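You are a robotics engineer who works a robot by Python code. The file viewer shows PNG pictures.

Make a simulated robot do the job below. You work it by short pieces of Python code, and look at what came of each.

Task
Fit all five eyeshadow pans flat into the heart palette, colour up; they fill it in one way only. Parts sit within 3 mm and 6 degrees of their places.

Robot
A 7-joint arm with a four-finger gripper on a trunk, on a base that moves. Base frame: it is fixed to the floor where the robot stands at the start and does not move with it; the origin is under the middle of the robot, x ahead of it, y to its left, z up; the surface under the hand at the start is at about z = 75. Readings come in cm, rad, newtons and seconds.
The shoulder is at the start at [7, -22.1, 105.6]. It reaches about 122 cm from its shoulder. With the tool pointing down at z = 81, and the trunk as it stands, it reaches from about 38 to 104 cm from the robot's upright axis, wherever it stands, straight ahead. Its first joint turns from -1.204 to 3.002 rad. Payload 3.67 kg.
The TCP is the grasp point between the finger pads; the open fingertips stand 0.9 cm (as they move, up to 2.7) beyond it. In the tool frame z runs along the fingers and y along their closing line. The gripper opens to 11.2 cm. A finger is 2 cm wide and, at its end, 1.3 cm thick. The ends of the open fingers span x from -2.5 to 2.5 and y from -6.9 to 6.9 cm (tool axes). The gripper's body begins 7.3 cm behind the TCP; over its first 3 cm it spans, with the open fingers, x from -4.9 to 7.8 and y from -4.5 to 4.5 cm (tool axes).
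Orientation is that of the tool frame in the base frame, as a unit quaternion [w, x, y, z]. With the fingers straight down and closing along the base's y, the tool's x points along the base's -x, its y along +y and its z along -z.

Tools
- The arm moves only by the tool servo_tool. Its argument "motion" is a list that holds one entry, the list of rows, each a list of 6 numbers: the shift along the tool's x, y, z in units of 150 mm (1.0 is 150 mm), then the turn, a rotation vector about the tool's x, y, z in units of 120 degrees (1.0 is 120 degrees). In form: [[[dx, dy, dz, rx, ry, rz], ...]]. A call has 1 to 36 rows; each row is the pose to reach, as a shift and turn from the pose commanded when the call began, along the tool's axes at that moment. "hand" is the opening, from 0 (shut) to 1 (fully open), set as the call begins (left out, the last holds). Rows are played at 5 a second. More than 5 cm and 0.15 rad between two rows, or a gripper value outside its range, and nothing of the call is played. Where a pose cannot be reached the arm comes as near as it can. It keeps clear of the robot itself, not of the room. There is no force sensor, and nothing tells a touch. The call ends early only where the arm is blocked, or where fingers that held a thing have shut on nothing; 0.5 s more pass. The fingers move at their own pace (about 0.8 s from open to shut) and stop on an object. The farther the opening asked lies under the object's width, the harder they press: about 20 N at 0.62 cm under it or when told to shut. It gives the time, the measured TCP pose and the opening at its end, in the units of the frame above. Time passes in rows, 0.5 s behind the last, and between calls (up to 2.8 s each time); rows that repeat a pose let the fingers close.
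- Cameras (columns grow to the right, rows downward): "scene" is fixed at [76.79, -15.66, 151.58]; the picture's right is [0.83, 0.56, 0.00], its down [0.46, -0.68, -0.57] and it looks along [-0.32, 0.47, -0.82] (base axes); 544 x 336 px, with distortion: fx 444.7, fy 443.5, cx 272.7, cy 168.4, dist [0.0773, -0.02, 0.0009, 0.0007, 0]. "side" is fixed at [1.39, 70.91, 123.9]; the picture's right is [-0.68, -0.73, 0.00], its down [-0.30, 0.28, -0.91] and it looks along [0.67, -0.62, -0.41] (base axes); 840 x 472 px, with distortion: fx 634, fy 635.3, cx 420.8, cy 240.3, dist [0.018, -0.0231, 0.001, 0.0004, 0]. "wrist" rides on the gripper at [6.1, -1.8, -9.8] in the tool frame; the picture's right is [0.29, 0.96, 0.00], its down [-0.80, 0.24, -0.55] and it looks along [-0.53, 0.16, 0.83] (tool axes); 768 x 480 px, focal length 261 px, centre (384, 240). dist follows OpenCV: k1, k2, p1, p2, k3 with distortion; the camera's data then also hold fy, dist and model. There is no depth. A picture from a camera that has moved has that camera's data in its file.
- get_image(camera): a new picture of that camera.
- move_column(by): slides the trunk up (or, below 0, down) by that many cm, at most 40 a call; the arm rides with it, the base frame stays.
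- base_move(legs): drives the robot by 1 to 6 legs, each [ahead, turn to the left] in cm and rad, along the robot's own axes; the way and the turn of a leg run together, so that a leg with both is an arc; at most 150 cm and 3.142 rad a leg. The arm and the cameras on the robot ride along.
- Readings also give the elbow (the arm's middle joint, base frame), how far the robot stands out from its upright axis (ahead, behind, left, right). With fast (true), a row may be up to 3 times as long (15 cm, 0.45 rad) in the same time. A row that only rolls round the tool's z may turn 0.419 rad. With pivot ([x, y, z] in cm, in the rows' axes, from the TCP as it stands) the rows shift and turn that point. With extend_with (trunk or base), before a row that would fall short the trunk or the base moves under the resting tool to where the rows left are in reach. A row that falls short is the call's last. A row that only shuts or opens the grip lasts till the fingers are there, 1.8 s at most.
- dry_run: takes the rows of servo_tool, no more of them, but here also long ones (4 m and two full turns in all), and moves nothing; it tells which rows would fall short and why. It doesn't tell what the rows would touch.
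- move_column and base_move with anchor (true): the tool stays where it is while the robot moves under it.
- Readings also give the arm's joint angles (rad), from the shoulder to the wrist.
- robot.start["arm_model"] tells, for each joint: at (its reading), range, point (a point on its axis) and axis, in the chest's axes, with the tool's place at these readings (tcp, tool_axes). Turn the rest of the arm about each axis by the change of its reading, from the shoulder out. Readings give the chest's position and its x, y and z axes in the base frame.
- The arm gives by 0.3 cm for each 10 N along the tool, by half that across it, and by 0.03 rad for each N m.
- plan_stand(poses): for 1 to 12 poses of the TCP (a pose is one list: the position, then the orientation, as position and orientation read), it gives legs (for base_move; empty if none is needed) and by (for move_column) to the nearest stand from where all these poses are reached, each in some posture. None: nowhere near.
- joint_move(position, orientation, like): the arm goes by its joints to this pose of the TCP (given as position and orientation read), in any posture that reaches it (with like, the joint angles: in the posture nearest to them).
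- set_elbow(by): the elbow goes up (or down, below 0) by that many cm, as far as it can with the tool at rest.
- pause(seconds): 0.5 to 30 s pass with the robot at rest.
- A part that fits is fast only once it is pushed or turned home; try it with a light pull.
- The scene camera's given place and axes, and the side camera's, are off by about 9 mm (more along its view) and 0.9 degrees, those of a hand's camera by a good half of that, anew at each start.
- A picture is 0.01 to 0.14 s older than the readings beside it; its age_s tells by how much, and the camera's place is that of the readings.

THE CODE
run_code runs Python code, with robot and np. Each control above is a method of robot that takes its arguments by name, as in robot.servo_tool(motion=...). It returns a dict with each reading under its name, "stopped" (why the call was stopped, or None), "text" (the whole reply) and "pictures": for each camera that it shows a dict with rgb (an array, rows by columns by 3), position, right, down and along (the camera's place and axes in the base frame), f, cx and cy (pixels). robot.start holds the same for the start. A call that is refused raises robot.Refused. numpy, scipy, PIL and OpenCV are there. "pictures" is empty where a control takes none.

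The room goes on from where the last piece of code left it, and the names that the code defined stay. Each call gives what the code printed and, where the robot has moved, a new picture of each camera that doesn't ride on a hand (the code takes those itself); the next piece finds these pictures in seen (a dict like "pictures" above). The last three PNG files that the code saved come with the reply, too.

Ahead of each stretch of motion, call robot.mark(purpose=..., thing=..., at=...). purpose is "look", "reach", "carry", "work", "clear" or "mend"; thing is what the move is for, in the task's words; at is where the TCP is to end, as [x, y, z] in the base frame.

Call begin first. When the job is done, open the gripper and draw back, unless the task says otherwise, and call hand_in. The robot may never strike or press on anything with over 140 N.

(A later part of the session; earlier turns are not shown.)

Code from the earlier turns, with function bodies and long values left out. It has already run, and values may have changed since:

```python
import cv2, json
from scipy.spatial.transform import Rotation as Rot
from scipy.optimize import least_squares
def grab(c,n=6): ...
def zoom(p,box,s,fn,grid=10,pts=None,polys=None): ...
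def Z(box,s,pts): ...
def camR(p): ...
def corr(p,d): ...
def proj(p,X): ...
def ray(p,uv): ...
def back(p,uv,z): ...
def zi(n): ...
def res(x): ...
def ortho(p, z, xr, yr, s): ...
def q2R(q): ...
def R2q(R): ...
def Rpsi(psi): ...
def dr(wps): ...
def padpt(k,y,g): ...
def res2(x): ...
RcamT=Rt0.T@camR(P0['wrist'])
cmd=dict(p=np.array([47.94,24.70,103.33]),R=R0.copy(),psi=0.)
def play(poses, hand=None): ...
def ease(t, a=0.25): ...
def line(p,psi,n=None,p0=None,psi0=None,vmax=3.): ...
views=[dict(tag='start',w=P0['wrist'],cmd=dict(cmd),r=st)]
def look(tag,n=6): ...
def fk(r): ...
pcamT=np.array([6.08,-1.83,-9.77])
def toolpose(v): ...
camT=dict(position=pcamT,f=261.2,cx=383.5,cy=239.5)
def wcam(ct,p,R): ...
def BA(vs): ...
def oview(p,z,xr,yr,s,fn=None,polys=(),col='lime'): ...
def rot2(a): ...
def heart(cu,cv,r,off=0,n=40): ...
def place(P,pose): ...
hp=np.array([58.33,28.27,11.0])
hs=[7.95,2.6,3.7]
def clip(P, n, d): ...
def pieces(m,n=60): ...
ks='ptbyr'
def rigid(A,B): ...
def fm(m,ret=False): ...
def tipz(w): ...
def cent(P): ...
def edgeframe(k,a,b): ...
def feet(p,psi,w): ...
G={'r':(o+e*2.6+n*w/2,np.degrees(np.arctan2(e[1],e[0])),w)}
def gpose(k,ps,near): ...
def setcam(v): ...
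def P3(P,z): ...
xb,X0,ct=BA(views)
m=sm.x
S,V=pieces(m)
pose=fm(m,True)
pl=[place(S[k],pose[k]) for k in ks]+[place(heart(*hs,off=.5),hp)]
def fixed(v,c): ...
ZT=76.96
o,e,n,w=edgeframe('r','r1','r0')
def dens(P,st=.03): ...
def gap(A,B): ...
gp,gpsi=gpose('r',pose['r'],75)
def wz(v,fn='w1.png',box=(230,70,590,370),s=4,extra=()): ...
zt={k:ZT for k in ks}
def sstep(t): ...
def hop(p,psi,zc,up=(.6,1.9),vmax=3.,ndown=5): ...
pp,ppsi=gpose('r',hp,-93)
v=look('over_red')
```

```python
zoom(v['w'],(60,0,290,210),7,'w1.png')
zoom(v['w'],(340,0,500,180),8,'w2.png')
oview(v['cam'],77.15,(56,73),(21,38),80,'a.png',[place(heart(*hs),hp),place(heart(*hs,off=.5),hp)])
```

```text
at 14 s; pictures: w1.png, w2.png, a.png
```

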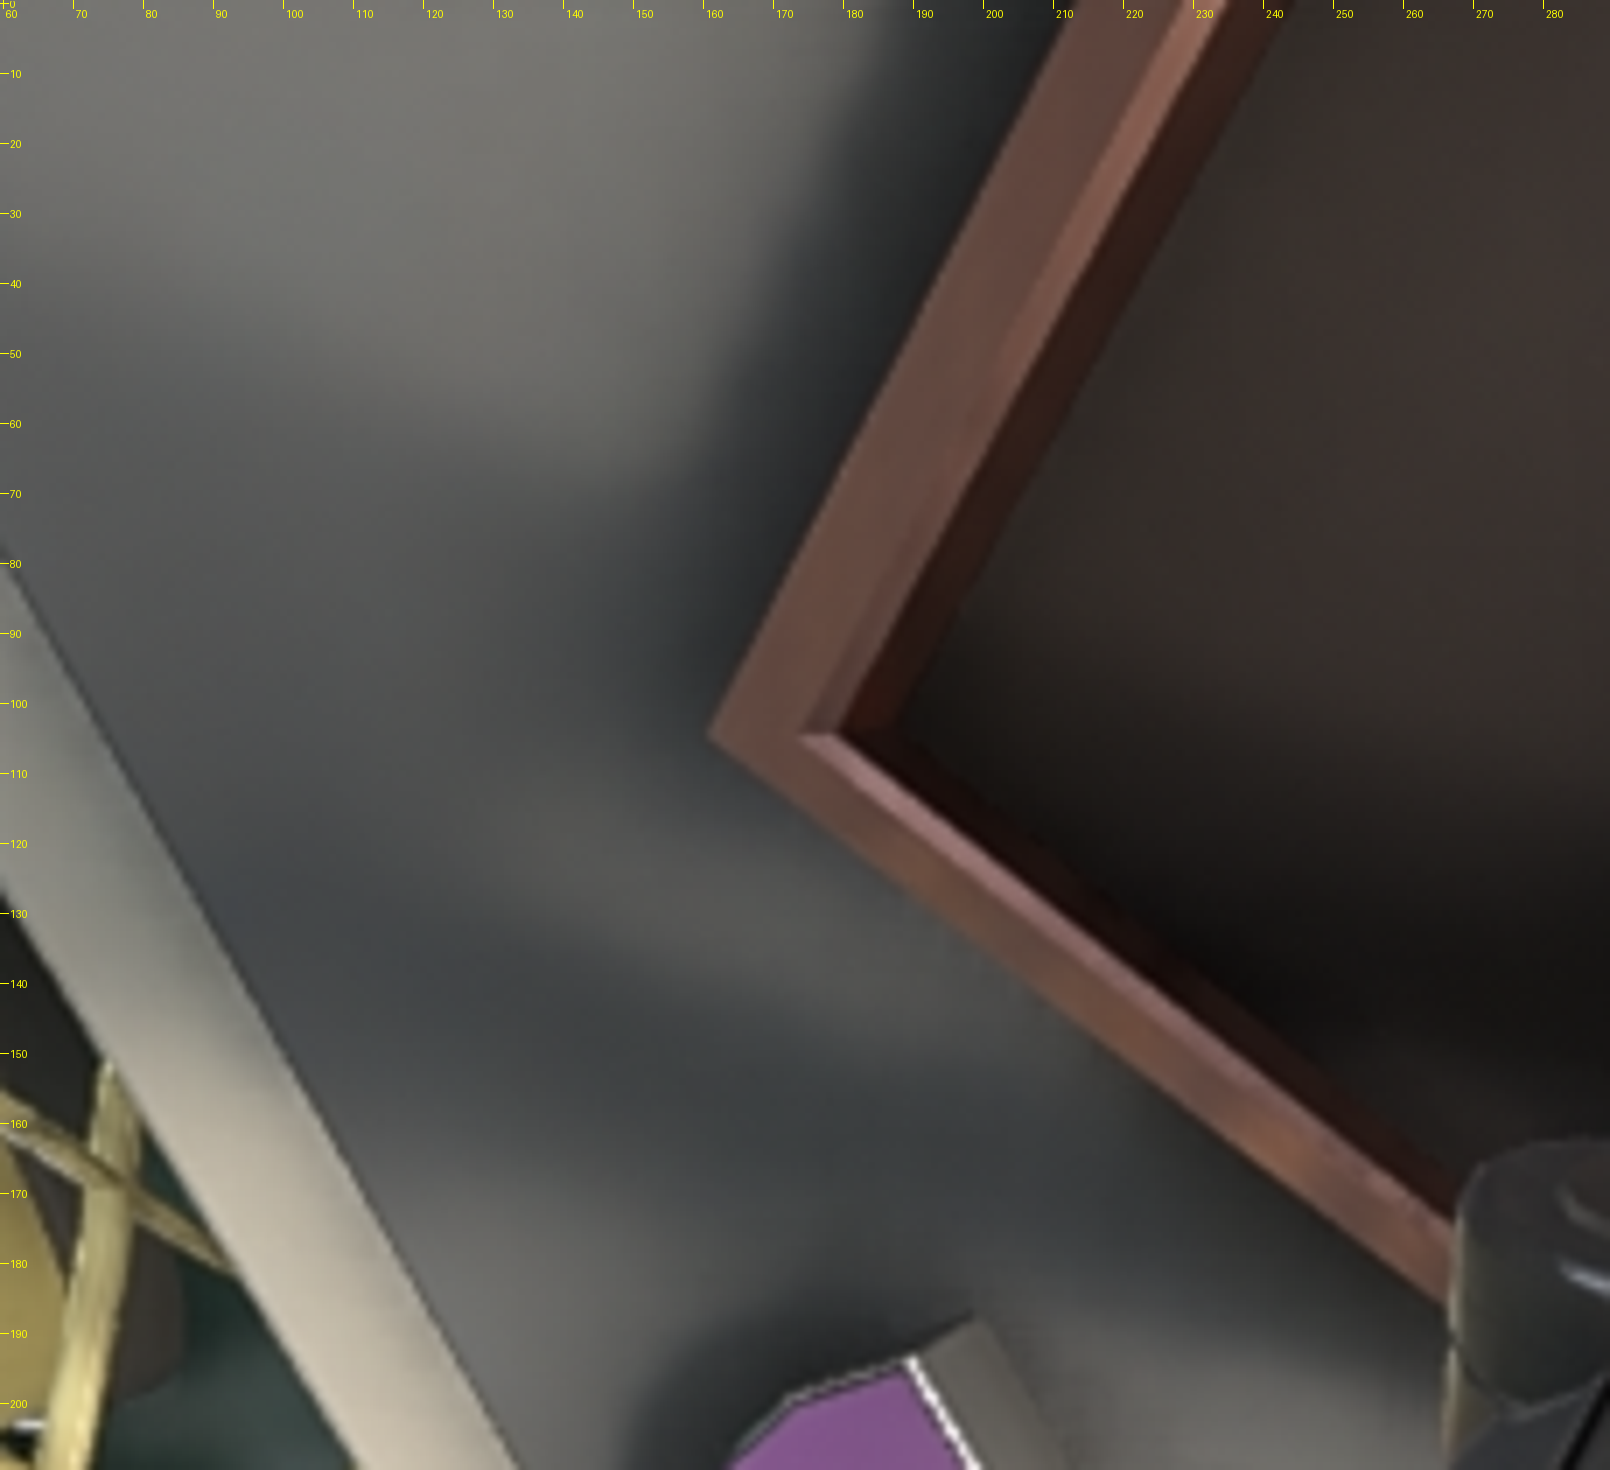

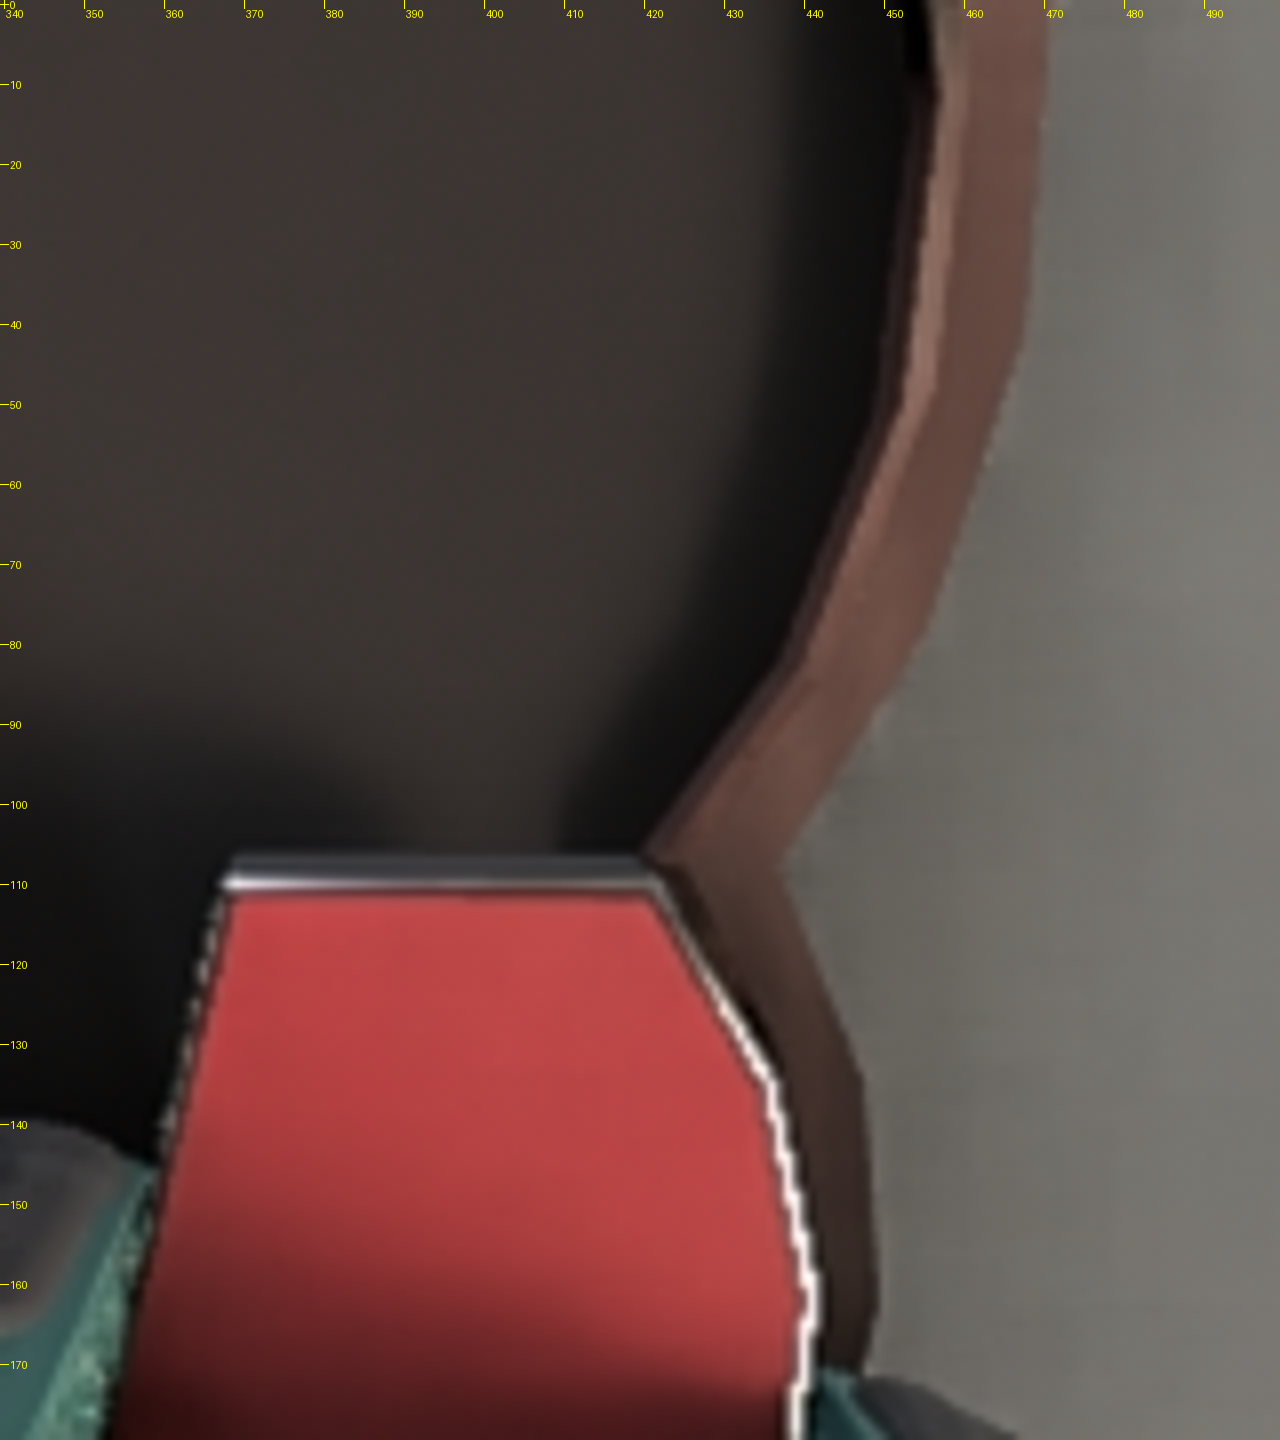

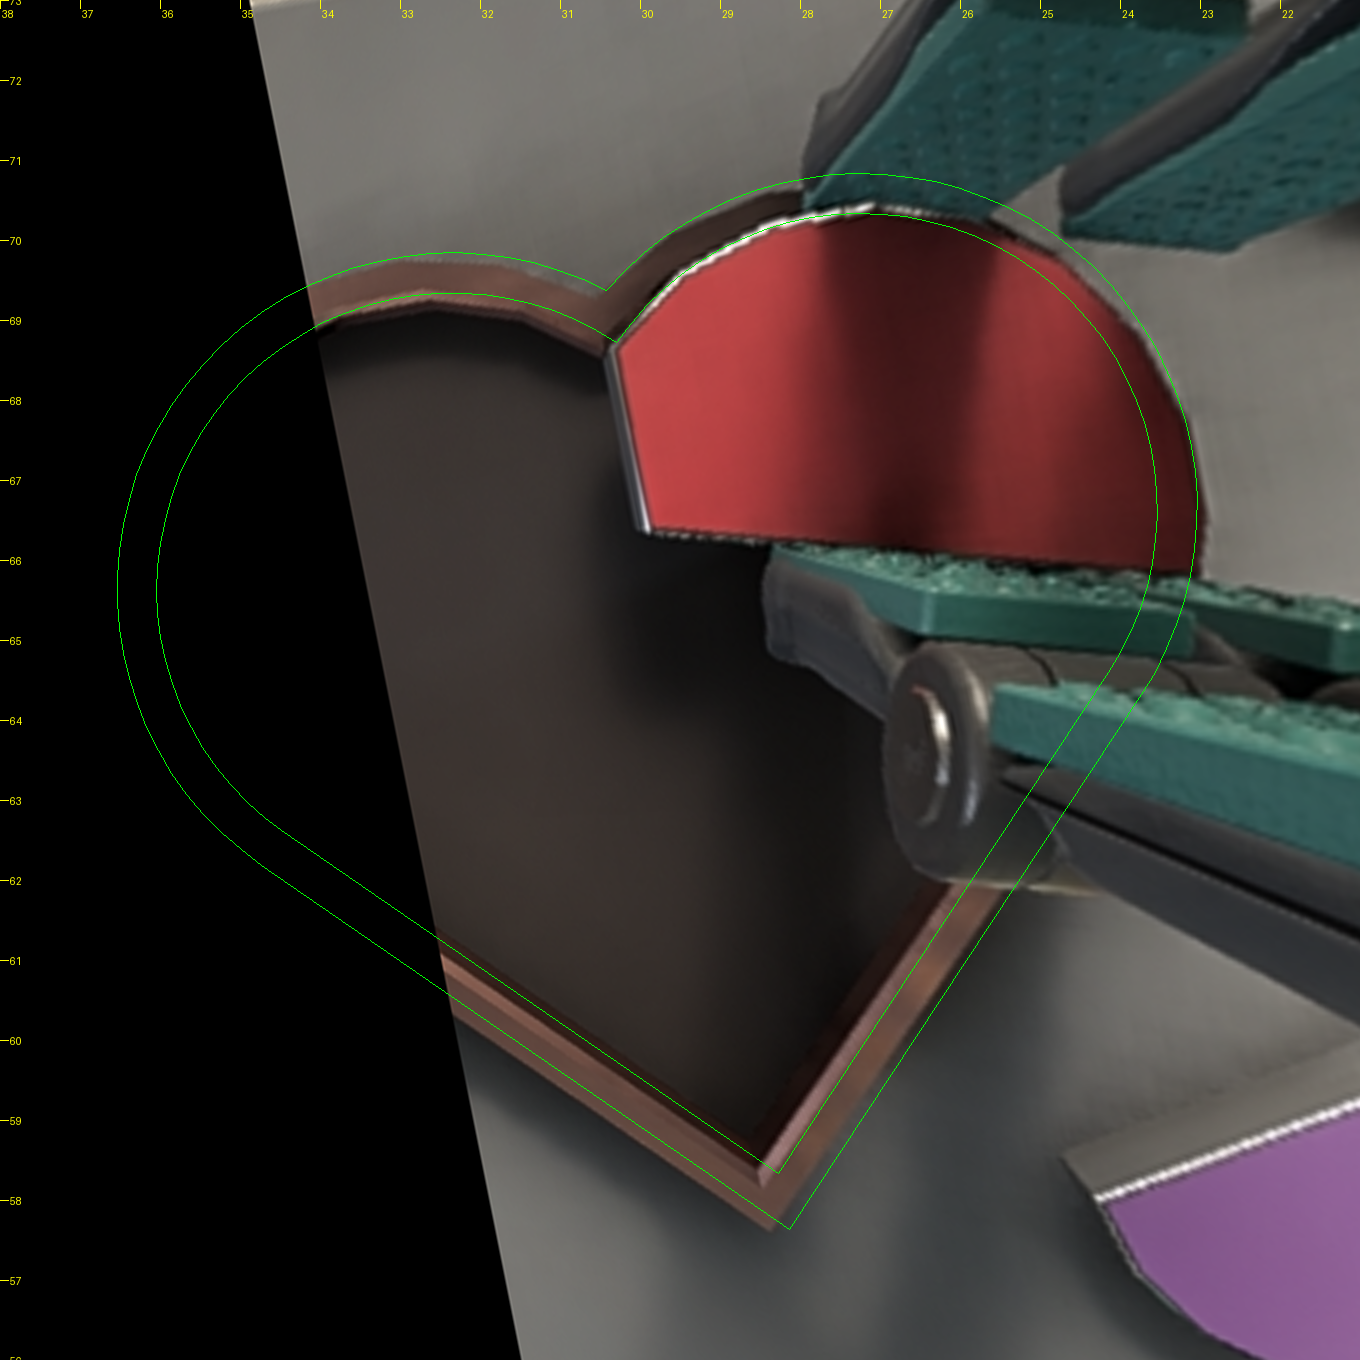

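```python
from scipy.ndimage import map_coordinates, gaussian_filter1d
def toolpose(v):
    R=camR(v['w'])@RcamT.T
    p1=v['w']['position']-R@pcamT; p2=np.array(v['r']['position'])
    return (p1+p2+fk(v['r'])[0]+v['cmd']['p'])/4,R,p1,p2
def ccw(P):
    Q=np.roll(P,-1,0); return P if (P[:,0]*Q[:,1]-P[:,1]*Q[:,0]).sum()>0 else P[::-1]
def offs(P,d):
    E=np.roll(P,-1,0)-P; E=E/np.linalg.norm(E,axis=1)[:,None]; N=np.c_[E[:,1],-E[:,0]]; M=np.roll(N,1,0)
    return P+d*(N+M)/(1+(N*M).sum(1))[:,None]
def half(a):
    r=a/2; t=np.radians(135-18*np.arange(11)); return np.r_[[[0,0]],np.c_[1.5*r*2**.5+r*np.cos(t),r/2**.5+r*np.sin(t)]]
def heartP(a): H=half(a); return ccw(np.r_[H,(H*[1,-1])[::-1][1:-1]])
def nominal(a,cuts):
    uL,aL,u1,a1,u2,a2=cuts; H=half(a); F=np.array([1,-1.])
    def cut(u,an,sg):
        nn=np.array([np.sin(np.radians(an)),-np.cos(np.radians(an))])*sg; return nn,nn[0]*u
    return {k:ccw(P) for k,P in dict(p=clip(H,*cut(uL,aL,-1)),t=clip(H,*cut(uL,aL,1)),b=clip(H,*cut(u1,a1,-1))*F,y=clip(clip(H,*cut(u1,a1,1)),*cut(u2,a2,-1))*F,r=clip(H,*cut(u2,a2,1))*F).items()}
def inset(P,d):
    E=np.roll(P,-1,0)-P; E=E/np.linalg.norm(E,axis=1)[:,None]; N=-np.c_[E[:,1],-E[:,0]]; Q=P
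    for n_,p_ in zip(N,P): Q=clip(Q,n_,n_@p_+d)
    return Q
CEN={k:cent(S[k])[0] for k in ks}; CEN['h']=np.array([0,0.])
def st6(k,ps,z): return np.r_[place(CEN[k],ps),z,0,0,ps[2]]   # centre x,y, top z, tilt x,y (deg), yaw
def T6(k,s):
    R=Rot.from_rotvec(np.radians([s[3],s[4],0])).as_matrix()@Rot.from_euler('z',s[5],degrees=True).as_matrix(); return R,s[:3]-R@np.r_[CEN[k],0]
def W3(k,s,P,dz=0): R,t=T6(k,s); return P3(P,dz)@R.T+t
def hullmask(M,cam,X,val=1):
    c=(X-cam['position'])@cam['along']
    if (c>.3).sum()<3: return
    if (c<=.3).any():
        A=X[c>.3]; ca=c[c>.3]; ex=[A]
        for b,cb in zip(X[c<=.3],c[c<=.3]): ex.append(A+(b-A)*((ca-.3)/(ca-cb))[:,None])
        X=np.concatenate(ex)
    uv=np.clip(proj(cam,X),-20000,20000); cv2.fillConvexPoly(M,cv2.convexHull(uv.round().astype(np.int32)),val)
def gmask(w):
    M=np.zeros((480,768),np.uint8); tz=tipz(w)-.04; h=w/2
    for sy in(-1,1):
        for sx in(-1,1):
            def box(xs,yz): return np.array([[sx*x,sy*y,z] for x in xs for y,z in yz])
            hullmask(M,ct,box((.45,2.55),[(h,tz),(h+1.45,tz),(h,tz-4.7),(h+1.6,tz-4.7)]))
            an=np.linspace(0,6.28,12); hullmask(M,ct,box((.2,2.85),list(zip(h+1.2+.9*np.cos(an),tz-5.2+.9*np.sin(an)))))
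            hullmask(M,ct,box((.45,2.55),[(h+.05,tz-5.6),(h+1.9,tz-5.4),(1.3,-7.3),(3.4,-7.8)]))
    cv2.fillPoly(M,[np.array([[0,430],[110,345],[180,315],[240,318],[280,355],[300,375],[570,410],[610,385],[660,400],[740,480],[0,480]])],1)
    return M
GP=dict(he=xb[:6].copy(),f=np.array([261.2]),a=np.array([7.44]),cuts=m[:6].copy(),ci=np.array([.14]),g=np.array([0.]),W=np.array([.58]),zt=np.array([76.96]),h=np.r_[58.40,28.30,77.15,0,0,11.0],hh=np.array([1.2]))
ST={k+'0':st6(k,fm(m,True)[k],76.96) for k in ks}
ST['r1']=st6('r',np.array([73.332,14.991,177.68]),76.96); ST['r2']=ST['r1']+[.08,.03,0,0,0,0]; ST['r3']=st6('r',hp+[-.2,.25,0],78.62)
FREE6={'r2','r3'}
for vv,rs in zip(views,['r0','r0','r1','r1','r2','r3']): vv['st']=[rs,'p0','t0','b0','y0']; vv['d']=np.zeros(6)
def vcam(vv,GP,d):
    if 'tp' not in vv: vv['tp']=toolpose(vv)[:2]
    c=corr(camT,GP['he']); c['f']=GP['f'][0]; p=vv['tp'][0]+d[:3]; R=Rot.from_rotvec(d[3:]).as_matrix()@vv['tp'][1]
    return wcam(c,p,R),p,R
CH=.15
def curves(GP):
    N=nominal(GP['a'][0],GP['cuts']); H=heartP(GP['a'][0]); g=GP['g'][0]
    o={k:(offs(N[k],-GP['ci'][0]),0) for k in ks}
    o['ho']=(offs(H,g+GP['W'][0]),0); o['hb']=(o['ho'][0],-GP['hh'][0]); o['hi']=(offs(H,g),-CH); o['hc']=(offs(H,g+CH),0)
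    return o,N
HUE=dict(r=[200,70,70],p=[155,105,165],t=[70,145,125],b=[145,90,60],y=[215,165,65],h=[130,90,80])
def chroma(k): c=np.array(HUE[k],float); c-=c.mean(); return c/np.linalg.norm(c)
def detect(vv,rng=3.):
    cam=vcam(vv,GP,vv['d'])[0]; C,N=curves(GP); img=vv['w']['rgb'].astype(float); out=[]
    base=gmask(vv['r']['grip_width']); pm={}
    for sn in vv['st']:
        k=sn[0]; M=np.zeros_like(base); P=inset(N[k],.05); hullmask(M,cam,np.r_[W3(k,ST[sn],P),W3(k,ST[sn],P,-max(.0,min(1,ST[sn][2]-77.0)) if ST[sn][2]>77.2 else -1)]); pm[sn]=M
    ts=np.arange(-rng-3,rng+3.01,.25)
    for sn,cn in [(s,s[0]) for s in vv['st']]+[('h','ho'),('h','hb'),('h','hi'),('h','hc')]:
        k=sn[0]; s=GP['h'] if k=='h' else ST[sn]; M=base.copy()
        for o_,q in pm.items():
            if o_!=sn and ((k=='h' and ST[o_][2]>77.2) or ST[o_][2]>s[2]+.25): M|=q
        M=cv2.dilate(M,np.ones((7,7),np.uint8)); M[:5]=1;M[-5:]=1;M[:,:5]=1;M[:,-5:]=1
        P,dz=C[cn]; X=W3(k,s,P,dz); I=[];U=[]
        for i in range(len(X)):
            A,B=X[i],X[(i+1)%len(X)]
            if min((A-cam['position'])@cam['along'],(B-cam['position'])@cam['along'])<1.5: continue
            if k!='h':
                En=N[k][(i+1)%len(X)]-N[k][i]
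                if En@(P[(i+1)%len(X)]-P[i])<.1: continue
            a,b=proj(cam,np.array([A,B])); Ln=np.linalg.norm(b-a)
            if Ln<5 or Ln>3000: continue
            e=(b-a)/Ln; n3=np.cross(B-A,[0,0,1]); n3/=np.linalg.norm(n3); mid=(A+B)/2
            nn=np.array([e[1],-e[0]]); nn*=np.sign(nn@(proj(cam,mid+.05*n3)[0]-proj(cam,mid)[0]))
            tc=cam['position']-mid; fa=(tc@n3)/tc[2]
            if cn=='ho' and fa>0 or cn=='hb' and fa<.1 or cn=='hi' and fa>.9 or cn=='hc' and fa<1.1: continue
            mg=2.5 if Ln<40 else 6
            for t in np.linspace(mg,Ln-mg,max(1,int(Ln/5))):
                u=a+e*t; iu=np.round(u).astype(int)
                if not(0<=iu[0]<768 and 0<=iu[1]<480) or M[iu[1],iu[0]]: continue
                q=u+ts[:,None]*nn; pr=np.stack([map_coordinates(img[...,c],[q[:,1],q[:,0]],order=1,mode='nearest') for c in range(3)],1)
                if cn in('hi','hc'):
                    sig=-pr[:,0]
                    if pr.min(1).max()>215: continue
                else: sig=pr@chroma(k)
                gr=-gaussian_filter1d(sig,2.4,order=1)*4; gr[np.abs(ts)>rng]=-9; j=gr.argmax()
                if gr[j]<(5 if cn in('hi','hc') else 3 if k=='h' else 6) or abs(ts[j])>=rng-.1: continue
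                dj=.5*(gr[j-1]-gr[j+1])/(gr[j-1]-2*gr[j]+gr[j+1]); I.append(i); U.append(u+nn*(ts[j]+dj*.25))
        if I: out.append((sn,cn,np.array(I),np.array(U)))
    vv['E']=out
def eres(vv,cam,C,GP,ST):
    o=[]
    for sn,cn,I,U in vv['E']:
        k=sn[0]; P,dz=C[cn]; uv=proj(cam,W3(k,GP['h'] if k=='h' else ST[sn],P,dz)); a=uv[I%len(uv)]; b=uv[(I+1)%len(uv)]; e=b-a; e/=np.linalg.norm(e,axis=1)[:,None]
        o.append((U-a)[:,0]*e[:,1]-(U-a)[:,1]*e[:,0])
    return o
PRI={}
def fit(vs,gfree=(),sfree=(),pads=False,sdp=.05):
    items=[('G',k,list(range(len(GP[k]))) if k!='h' else [0,1,2,5]) for k in gfree]+[('S',s,list(range(6)) if s in FREE6 else [0,1,5]) for s in sfree]+[('V',j,list(range(6))) for j in range(len(vs))]
    get=lambda t,k:GP[k] if t=='G' else ST[k] if t=='S' else vs[k]['d']
    x0=np.concatenate([get(t,k)[ix] for t,k,ix in items])
    def un(x):
        G2={k:q.copy() for k,q in GP.items()}; S2={k:q.copy() for k,q in ST.items()}; D=[q['d'].copy() for q in vs]; i=0
        for t,k,ix in items:
            (G2 if t=='G' else S2 if t=='S' else D)[k][ix]=x[i:i+len(ix)]; i+=len(ix)
        for s in S2:
            if s not in FREE6: S2[s][2]=G2['zt'][0] if S2[s][2]<77.2 else G2['zp'][0]
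        return G2,S2,D
    def f(x):
        G2,S2,D=un(x); C,N=curves(G2); o=[]
        for vv,d in zip(vs,D):
            cam,p,R=vcam(vv,G2,d); o+=[q/.6 for q in eres(vv,cam,C,G2,S2)]; o+=[d[:3]/sdp,d[3:]/.0008]
        for s in sfree:
            if s in FREE6:
                o.append(S2[s][3:5]/1.5)
                if s in PRI: o.append([(S2[s][2]-PRI[s][0])/PRI[s][1]])
        if 'f' in gfree: o.append((G2['f']-261.2)/.5)
        if pads:
            c=corr(camT,G2['he']); c['f']=G2['f'][0]
            for vv,tz in zip(views[:3],[.881,2.568,2.585]):
                for Dd,sg in [(vv['padL'],-1),(vv['padR'],1)]:
                    for k,uv in Dd.items():
                        if k.islower(): o.append((proj(c,padpt(k,sg*(vv['r']['grip_width']/2+.05),[1,tz,0]))[0]-uv)/2.)
        return np.concatenate(o)
    s=least_squares(f,x0,loss='soft_l1',x_scale='jac',max_nfev=25); G2,S2,D=un(s.x); GP.update(G2); ST.update(S2)
    for vv,d in zip(vs,D): vv['d']=d; vv['cam'],vv['p'],vv['R']=vcam(vv,GP,d); vv['cam']['rgb']=vv['w']['rgb']
    return s
def report(vv):
    C,N=curves(GP); print(vv['tag'],'d',vv['d'][:3],np.degrees(vv['d'][3:]),'p-cmd',vv['p']-vv['cmd']['p'],[(e[1],len(q),round(float(np.sqrt(np.mean(q**2))),2)) for e,q in zip(vv['E'],eres(vv,vv['cam'],C,GP,ST))])
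def show(vv,fn='w1.png',box=(140,0,620,380),s=4):
    C,N=curves(GP); cam=vv['cam']; Xs=[W3(sn[0],ST[sn],inset(N[sn[0]],GP['ci'][0])) for sn in vv['st']]+[W3('h',GP['h'],*C[c]) for c in('ho','hi')]
    zoom(vv['w'],box,s,fn,grid=20,polys=[proj(cam,X) for X in Xs if ((X-cam['position'])@cam['along']).min()>.5],pts=np.concatenate([e[3] for e in vv['E']]))
import time; t0=time.time()
for it,rng in enumerate([5,3.5,2.]):
    for vv in views: detect(vv,rng if vv is not views[0] else 2)
    s=fit(views,['h','ci','g','W'] if it==0 else list(GP),list(ST),pads=True); print(time.time()-t0)
print(GP); 
for k in ST: print(k,ST[k])
for vv in views: report(vv)
show(views[-1]); show(views[3],'w2.png')
```

```text
3.317315101623535
5.377390623092651
7.089337348937988
{'he': array([-0.089,  0.13 ,  0.882,  0.011, -0.002,  0.006]), 'f': array([261.015]), 'a': array([7.424]), 'cuts': array([  2.852,  27.708,   3.626,  67.968,   8.362, 105.543]), 'ci': array([0.107]), 'g': array([-0.005]), 'W': array([0.479]), 'zt': array([76.922]), 'h': array([58.364, 28.356, 77.21 ,  0.   ,  0.   , 10.678]), 'hh': array([1.21])}
p0 [58.309 18.748 76.922  0.     0.    82.756]
t0 [  64.139   41.909   76.922    0.       0.    -143.988]
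b0 [ 72.217  17.972  76.922   0.      0.    150.643]
y0 [ 55.901  39.105  76.922   0.      0.    127.716]
r0 [  66.82    17.305   76.922    0.       0.    -179.507]
r1 [ 64.071  18.63   76.922   0.      0.    176.89 ]
r2 [ 64.222  18.601  76.927  -0.194  -0.613 177.59 ]
r3 [67.954 27.028 78.497  0.371 -0.564 11.249]
start d [-0.051  0.018 -0.004] [-0.014  0.014  0.04 ] p-cmd [-0.033  0.021 -0.042] [('r', 17, 0.23), ('p', 30, 0.21), ('t', 18, 0.26), ('b', 17, 0.52), ('y', 19, 0.12), ('ho', 15, 0.36), ('hb', 20, 1.33), ('hi', 36, 0.24)]
hover_red d [-0.008  0.009 -0.019] [-0.011 -0.004  0.014] p-cmd [ 0.043 -0.007 -0.012] [('r', 44, 0.14), ('p', 40, 0.09), ('t', 22, 0.19), ('b', 9, 0.11), ('ho', 18, 0.44), ('hb', 15, 0.21), ('hi', 32, 0.48)]
low_red d [0.011 0.019 0.027] [ 0.003 -0.003  0.006] p-cmd [-0.022  0.006  0.053] [('r', 28, 0.13), ('p', 52, 0.09), ('b', 7, 0.12), ('hb', 12, 0.22), ('hi', 10, 0.22)]
low_red2 d [-0.012  0.036 -0.01 ] [ 0.069  0.032 -0.053] p-cmd [0.043 0.008 0.009] [('r', 66, 0.17), ('p', 77, 0.08), ('b', 50, 0.09), ('ho', 4, 0.19), ('hb', 13, 0.22), ('hi', 21, 0.58)]
grip_red d [ 0.041 -0.049  0.036] [-0.01  -0.025 -0.004] p-cmd [ 0.114 -0.035  0.045] [('r', 42, 0.07), ('p', 84, 0.11), ('b', 63, 0.11), ('hb', 10, 0.21), ('hi', 12, 0.13)]
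over_red d [ 0.014 -0.06  -0.024] [ 0.005 -0.009 -0.008] p-cmd [-0.045 -0.011 -0.086] [('r', 43, 0.12), ('p', 29, 0.17), ('b', 4, 0.28), ('ho', 71, 0.38), ('hi', 58, 0.11)]
at 14 s; pictures: w1.png, w2.png
```

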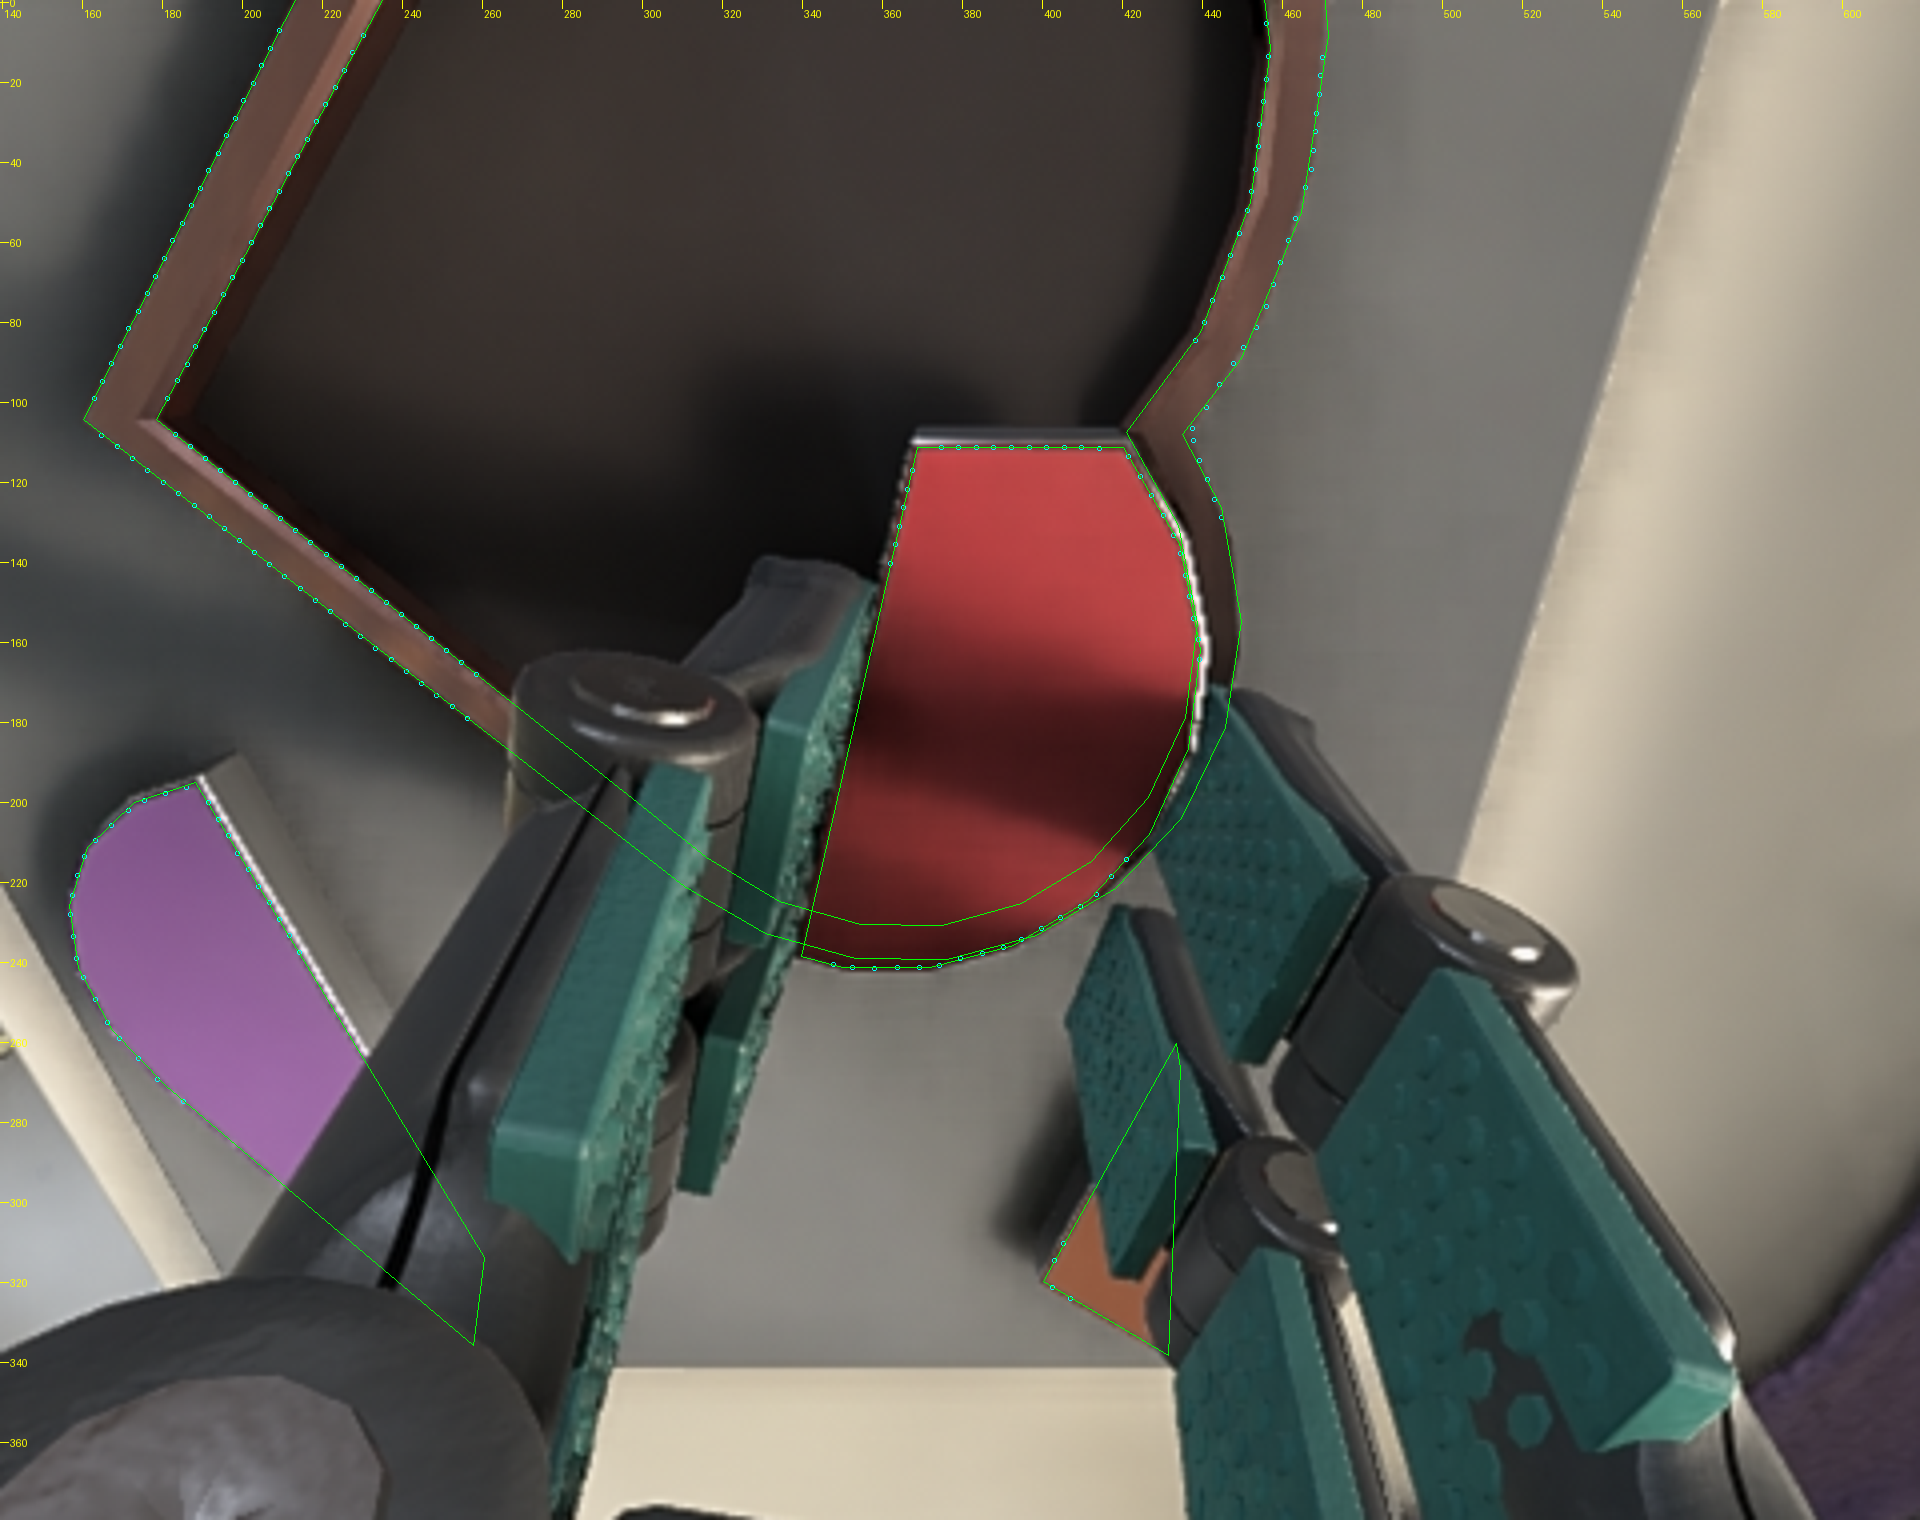

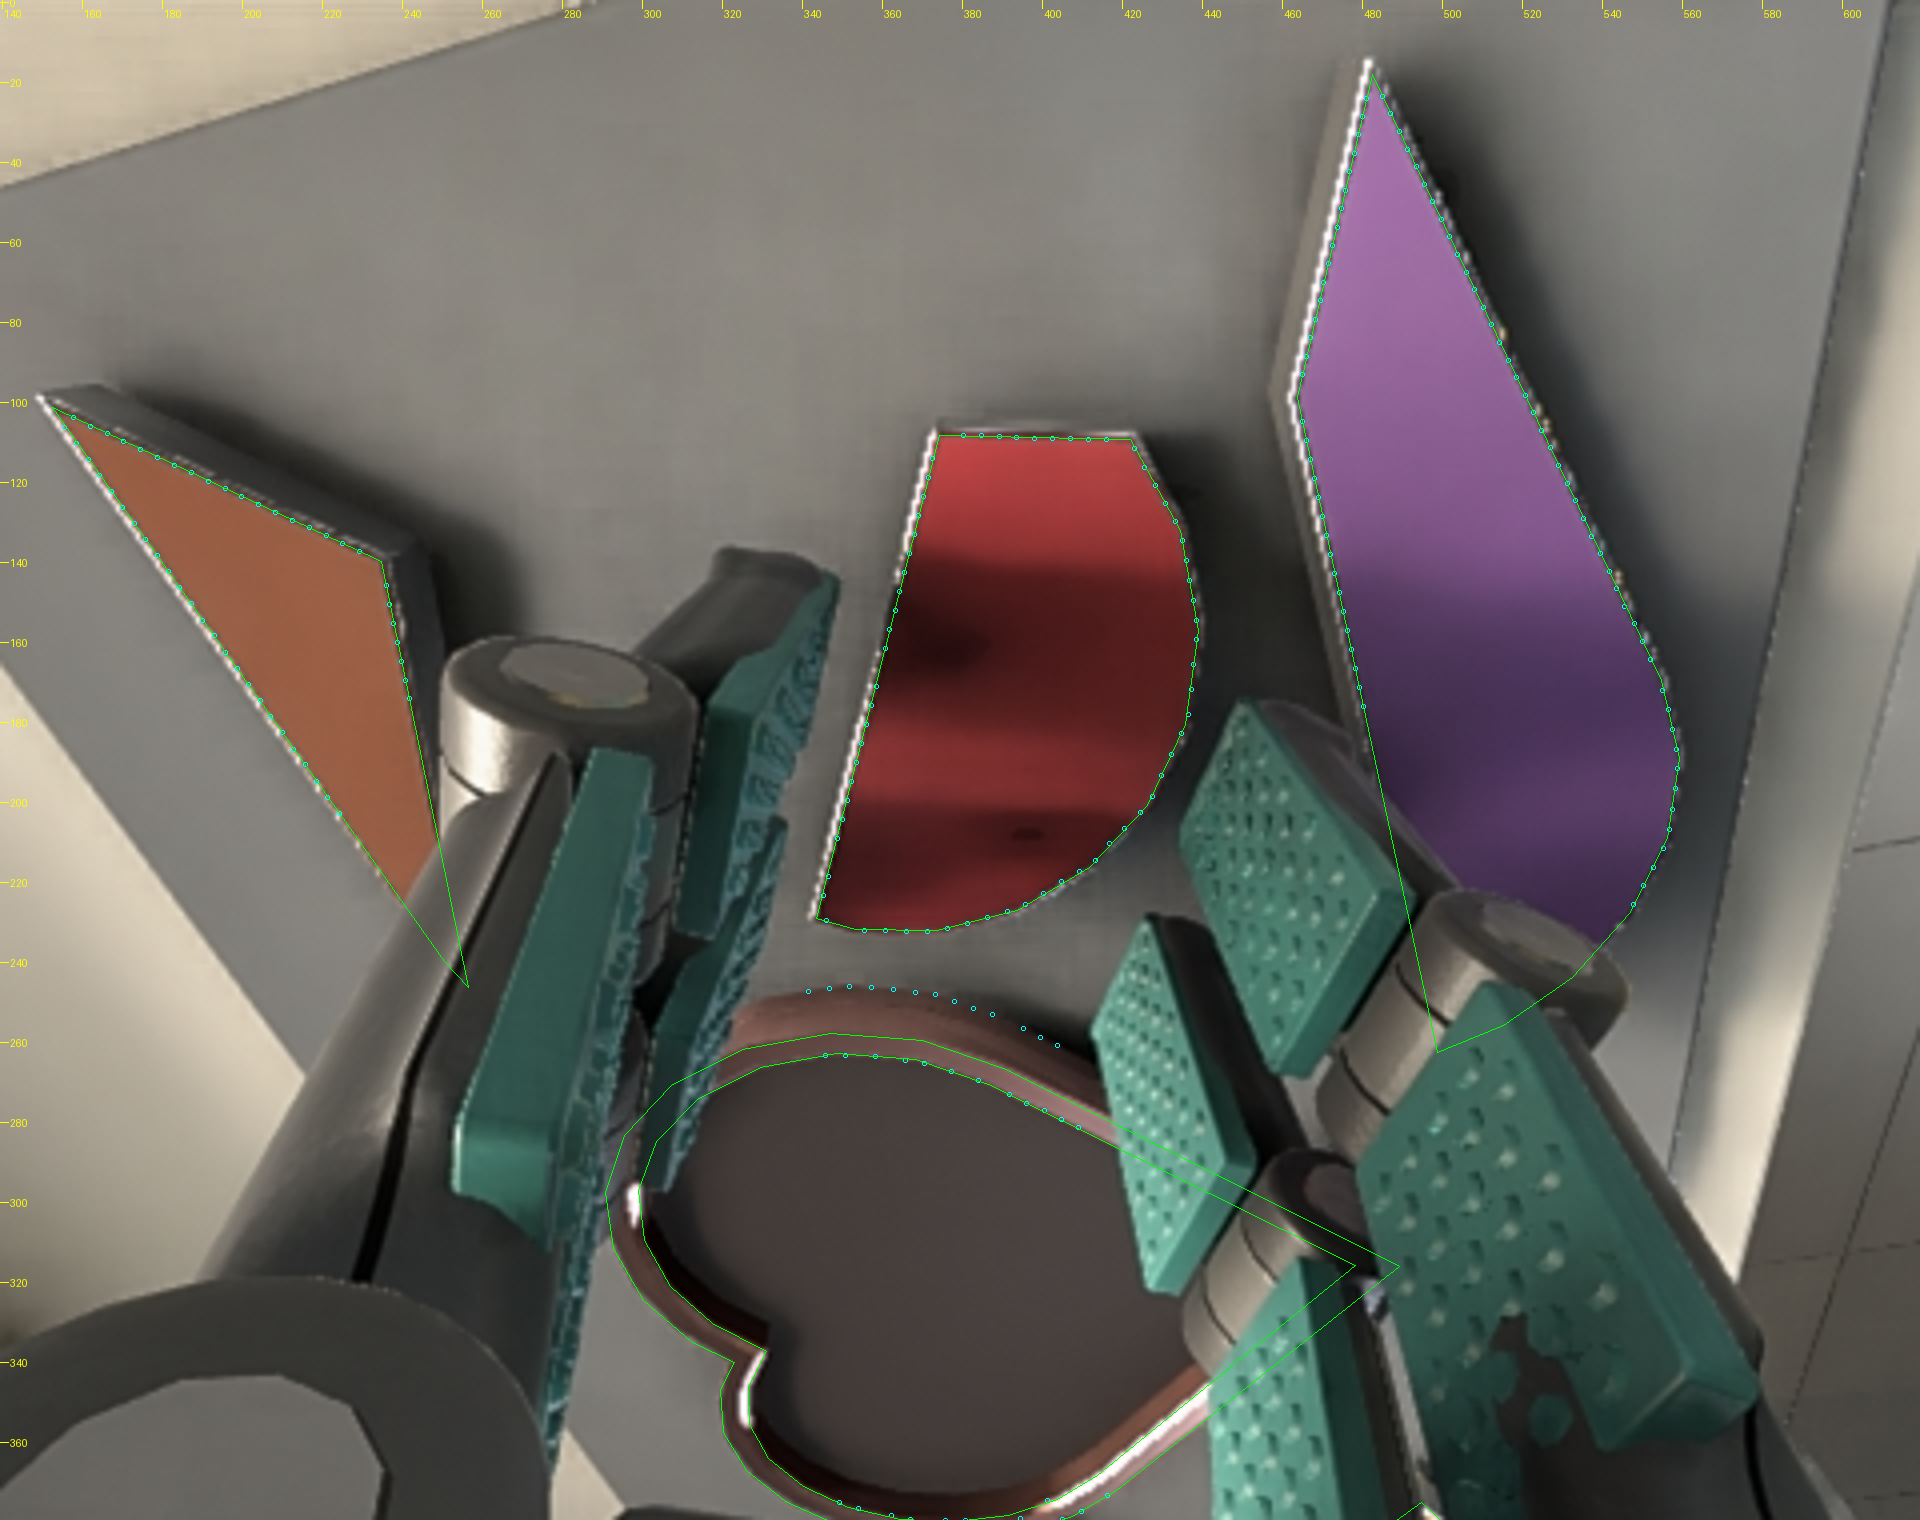

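```python
C,N=curves(GP); cam=v['cam']
tip=W3('h',GP['h'],np.array([[0,0.]]))[0]
print('floor depth',least_squares(lambda h:proj(cam,tip-[0,0,h[0]])[0]-[187.1,103.8],[.6]).x)
Pp=W3('p',ST['p0'],inset(N['p'],.04)); i=np.linalg.norm(proj(cam,Pp)-[189.5,193.1],axis=1).argmin(); print(proj(cam,Pp[i]))
s_=least_squares(lambda h:proj(cam,Pp[i]-[0,0,h[0]])[0]-[198.8,187.1],[.6]); print('pan thick',s_.x,s_.fun)
def prof(vv,k,s,P,i,t0=.15,t1=.85,ds=np.arange(-.3,.5,.02)):
    A,B=P[i],P[(i+1)%len(P)]; e=(B-A)/np.linalg.norm(B-A); n=np.array([e[1],-e[0]]); o=[]
    for d in ds:
        uv=proj(vv['cam'],W3(k,s,A+np.linspace(t0,t1,80)[:,None]*(B-A)+n*d)); o.append([map_coordinates(vv['w']['rgb'][...,c].astype(float),[uv[:,1],uv[:,0]],order=3).mean() for c in range(3)])
    X=W3(k,s,np.array([A,A+n])); tc=vv['cam']['position']-X[0]
    return ds,np.array(o),(tc@(X[1]-X[0]))/tc[2]
import matplotlib
```

```text
floor depth [0.737]
[[188.741 193.505]]
pan thick [0.894] [0.004 0.006]
Traceback (most recent call last):
  File "code22", line 13, in <module>
    import matplotlib
ModuleNotFoundError: No module named 'matplotlib'
at 14 s; pictures: none, as the robot has not moved
```

```python
for vv,sn in [(views[4],'p0'),(views[4],'b0'),(views[4],'r2'),(views[5],'r3'),(views[3],'r1')]:
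    k=sn[0]; P=N[k]; Ls_=np.linalg.norm(np.roll(P,-1,0)-P,axis=1)
    for i in np.where(Ls_>2)[0]:
        uv=proj(vv['cam'],W3(k,ST[sn],P[[i,(i+1)%len(P)]])); t=(.1,.25) if uv[0,1]<uv[1,1] else (.75,.9)
        if Ls_[i]<4: t=(.25,.75)
        ds,o,fa=prof(vv,k,ST[sn],P,i,*t,ds=np.arange(-.16,.17,.02))
        print(vv['tag'],sn,round(Ls_[i],1),'fa %.2f'%fa,'\n  G',o[:,1].round().astype(int),'\n  C',(o@chroma(k)).round().astype(int))
print(ds)
```

```text
grip_red p0 9.4 fa 0.23 
  G [ 84  80  66  57  78 127 158 137  94  69  65  69  72  73  74  74  69] 
  C [31 27 21 14  8  3  0 -2 -2 -2 -2 -2 -2 -2 -1 -1 -1]
grip_red p0 7.4 fa -0.34 
  G [118 121 100  70  81  96  68  36  30  35  37  38  39  40  42  43  45] 
  C [41 36 28 17  8  2 -1 -1 -1 -1 -1 -1 -1 -1 -1 -1 -1]
grip_red p0 2.9 fa 0.30 
  G [124 121  99  88 132 213 251 214 156 127 124 128 129 128 127 126 125] 
  C [39 34 27 19 11  5  1 -1 -2 -2 -3 -3 -3 -3 -3 -3 -3]
grip_red b0 7.4 fa -0.84 
  G [ 91  92 106 143 191 217 200 160 129 120 122 125 127 128 129 129 129] 
  C [49 43 36 28 21 15 11  9  7  7  6  6  6  6  6  6  7]
grip_red b0 6.2 fa 0.55 
  G [106  97  74  51  44  54  66  67  56  45  40  40  40  41  41  40  40] 
  C [53 47 38 29 20 13  7  3  1  0  0  0 -1 -1 -1 -1  0]
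grip_red b0 3.6 fa 0.47 
  G [97 94 88 83 80 82 89 90 80 66 59 58 58 58 58 57 57] 
  C [51 45 36 27 18 11  7  4  2  1  1  1  2  2  2  2  2]
grip_red r2 2.1 fa 0.11 
  G [ 81  82  74  68 100 150 144 106  95 101 103  99  92  89  90  91  93] 
  C [94 83 66 46 28 14  7  5  4  5  5  5  5  5  5  5  5]
grip_red r2 6.3 fa -0.01 
  G [ 57  55  60  88 151 216 226 173 106  66  53  57  65  68  69  69  70] 
  C [67 59 47 35 22 13  8  5  4  3  3  3  3  3  3  3  4]
over_red r3 2.1 fa 0.11 
  G [ 77  77  64  50  71 102  91  64  56  59  61  54  42  36  36  37  38] 
  C [89 78 62 43 26 13  5  1  0 -1  0  1  2  2  3  4  4]
over_red r3 6.3 fa -0.03 
  G [67 67 58 47 48 56 57 45 31 23 20 21 21 21 20 20 21] 
  C [76 67 54 40 26 14  6  1 -1 -2 -2 -2 -2 -1 -1  0  0]
low_red2 r1 2.1 fa 0.10 
  G [ 77  77  68  57  60  84 107 110 105 105 104  98  94  92  93  93  94] 
  C [85 74 59 42 27 16  9  6  5  6  6  6  6  6  5  5  5]
low_red2 r1 6.3 fa -0.01 
  G [ 47  46  51  74 125 185 208 178 129  96  88  89  93  96  97  97  98] 
  C [59 52 43 32 23 15 10  7  6  5  5  5  5  5  5  6  6]
[-0.16 -0.14 -0.12 -0.1  -0.08 -0.06 -0.04 -0.02 -0.    0.02  0.04  0.06  0.08  0.1   0.12  0.14  0.16]
at 14 s; pictures: none, as the robot has not moved
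```

```python
GP['zp']=np.array([77.42])
ct=corr(camT,GP['he']); ct['f']=GP['f'][0]
def hpose(): return np.r_[GP['h'][:2],GP['h'][5]]
def rel(sn):
    s=ST[sn]; h=hpose(); d=rot2(-h[2])@(s[:2]-place(CEN[sn[0]],h)); return np.r_[d,(s[5]-h[2]+180)%360-180]
def aim(sn,vv,off=(0,0,0)):
    # new command (xy, psi) that puts the held pan at its place + off (heart frame)
    s=ST[sn]; h=hpose(); tgt=place(CEN[sn[0]]+np.array(off[:2]),h); da=(h[2]+off[2]-s[5]+180)%360-180
    pn=tgt+rot2(da)@(vv['p'][:2]-s[:2]); return pn,pn-vv['p'][:2],da
def inhand(sn,vv):
    R,t=T6(sn[0],ST[sn]); return vv['R'].T@R, vv['R'].T@(ST[sn][:3]-vv['p'])
def carry_state(sn,vv,vn):
    Rr_,c=inhand(sn,vv); p,R=toolpose(vn)[:2]; M=R@Rr_; yaw=np.degrees(np.arctan2(M[1,0],M[0,0])); tl=np.degrees(Rot.from_matrix(M@Rot.from_euler('z',-yaw,degrees=True).as_matrix()).as_rotvec())
    return np.r_[p+R@c,tl[:2],yaw]
def measure(vv,sts,free=(),gfree=(),rngs=(5,3,2)):
    vv['st']=list(sts); vv['d']=np.zeros(6)
    for rng in rngs: detect(vv,rng); fit([vv],gfree,free)
    report(vv)
    for s in free: print(s,ST[s],'rel',rel(s),'in hand',inhand(s,vv)[1])
    for g_ in gfree: print(g_,GP[g_])
print(rel('r3'),inhand('r2',views[4])[1],inhand('r3',v)[1])
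pn,dp,da=aim('r3',v,(-.01,.01,0)); print(pn,dp,da)
tg=cmd['p'][:2]+dp
robot.mark(purpose='carry',thing='red eyeshadow pan',at=[float(tg[0]),float(tg[1]),79.93])
psi=cmd['psi']+da
r=play([(np.r_[tg,z],psi) for z in(80.5,80.3,80.1,79.95)])
v0=v; v=look('in_red'); ST['r4']=carry_state('r3',v0,v); FREE6.add('r4')
measure(v,['r4','p0','b0'],['r4']); show(v)
```

```text
[-0.141  0.113  0.57 ] [ 1.301 -0.173  2.117] [ 1.303 -0.167  2.123]
[68.135 25.627] [ 0.135 -0.078] -0.5703945541717417
stopped None t 15.2 cmd [68.18  25.639 79.95 ] -95.77 pos [68.11, 25.6, 79.85] rot err deg [ 0.077 -0.085  0.017] grip 3.83 
 joints [1.801, 0.01, 1.225, 1.52, 1.831, 1.25, -0.044] elbow [58.1, -19.38, 116.17] chest [0.13, -0.03, 105.66]
in_red d [ 0.053 -0.033  0.02 ] [ 0.146 -0.016  0.008] p-cmd [ 0.001 -0.043 -0.04 ] [('r', 40, 0.1), ('p', 30, 0.23), ('b', 5, 0.36), ('ho', 74, 0.36), ('hi', 63, 0.13)]
r4 [68.152 26.919 77.794  0.232 -0.609 10.545] rel [ 0.032 -0.03  -0.134] in hand [ 1.303 -0.166  2.121]
at 15 s; pictures: scene, side, w1.png
```

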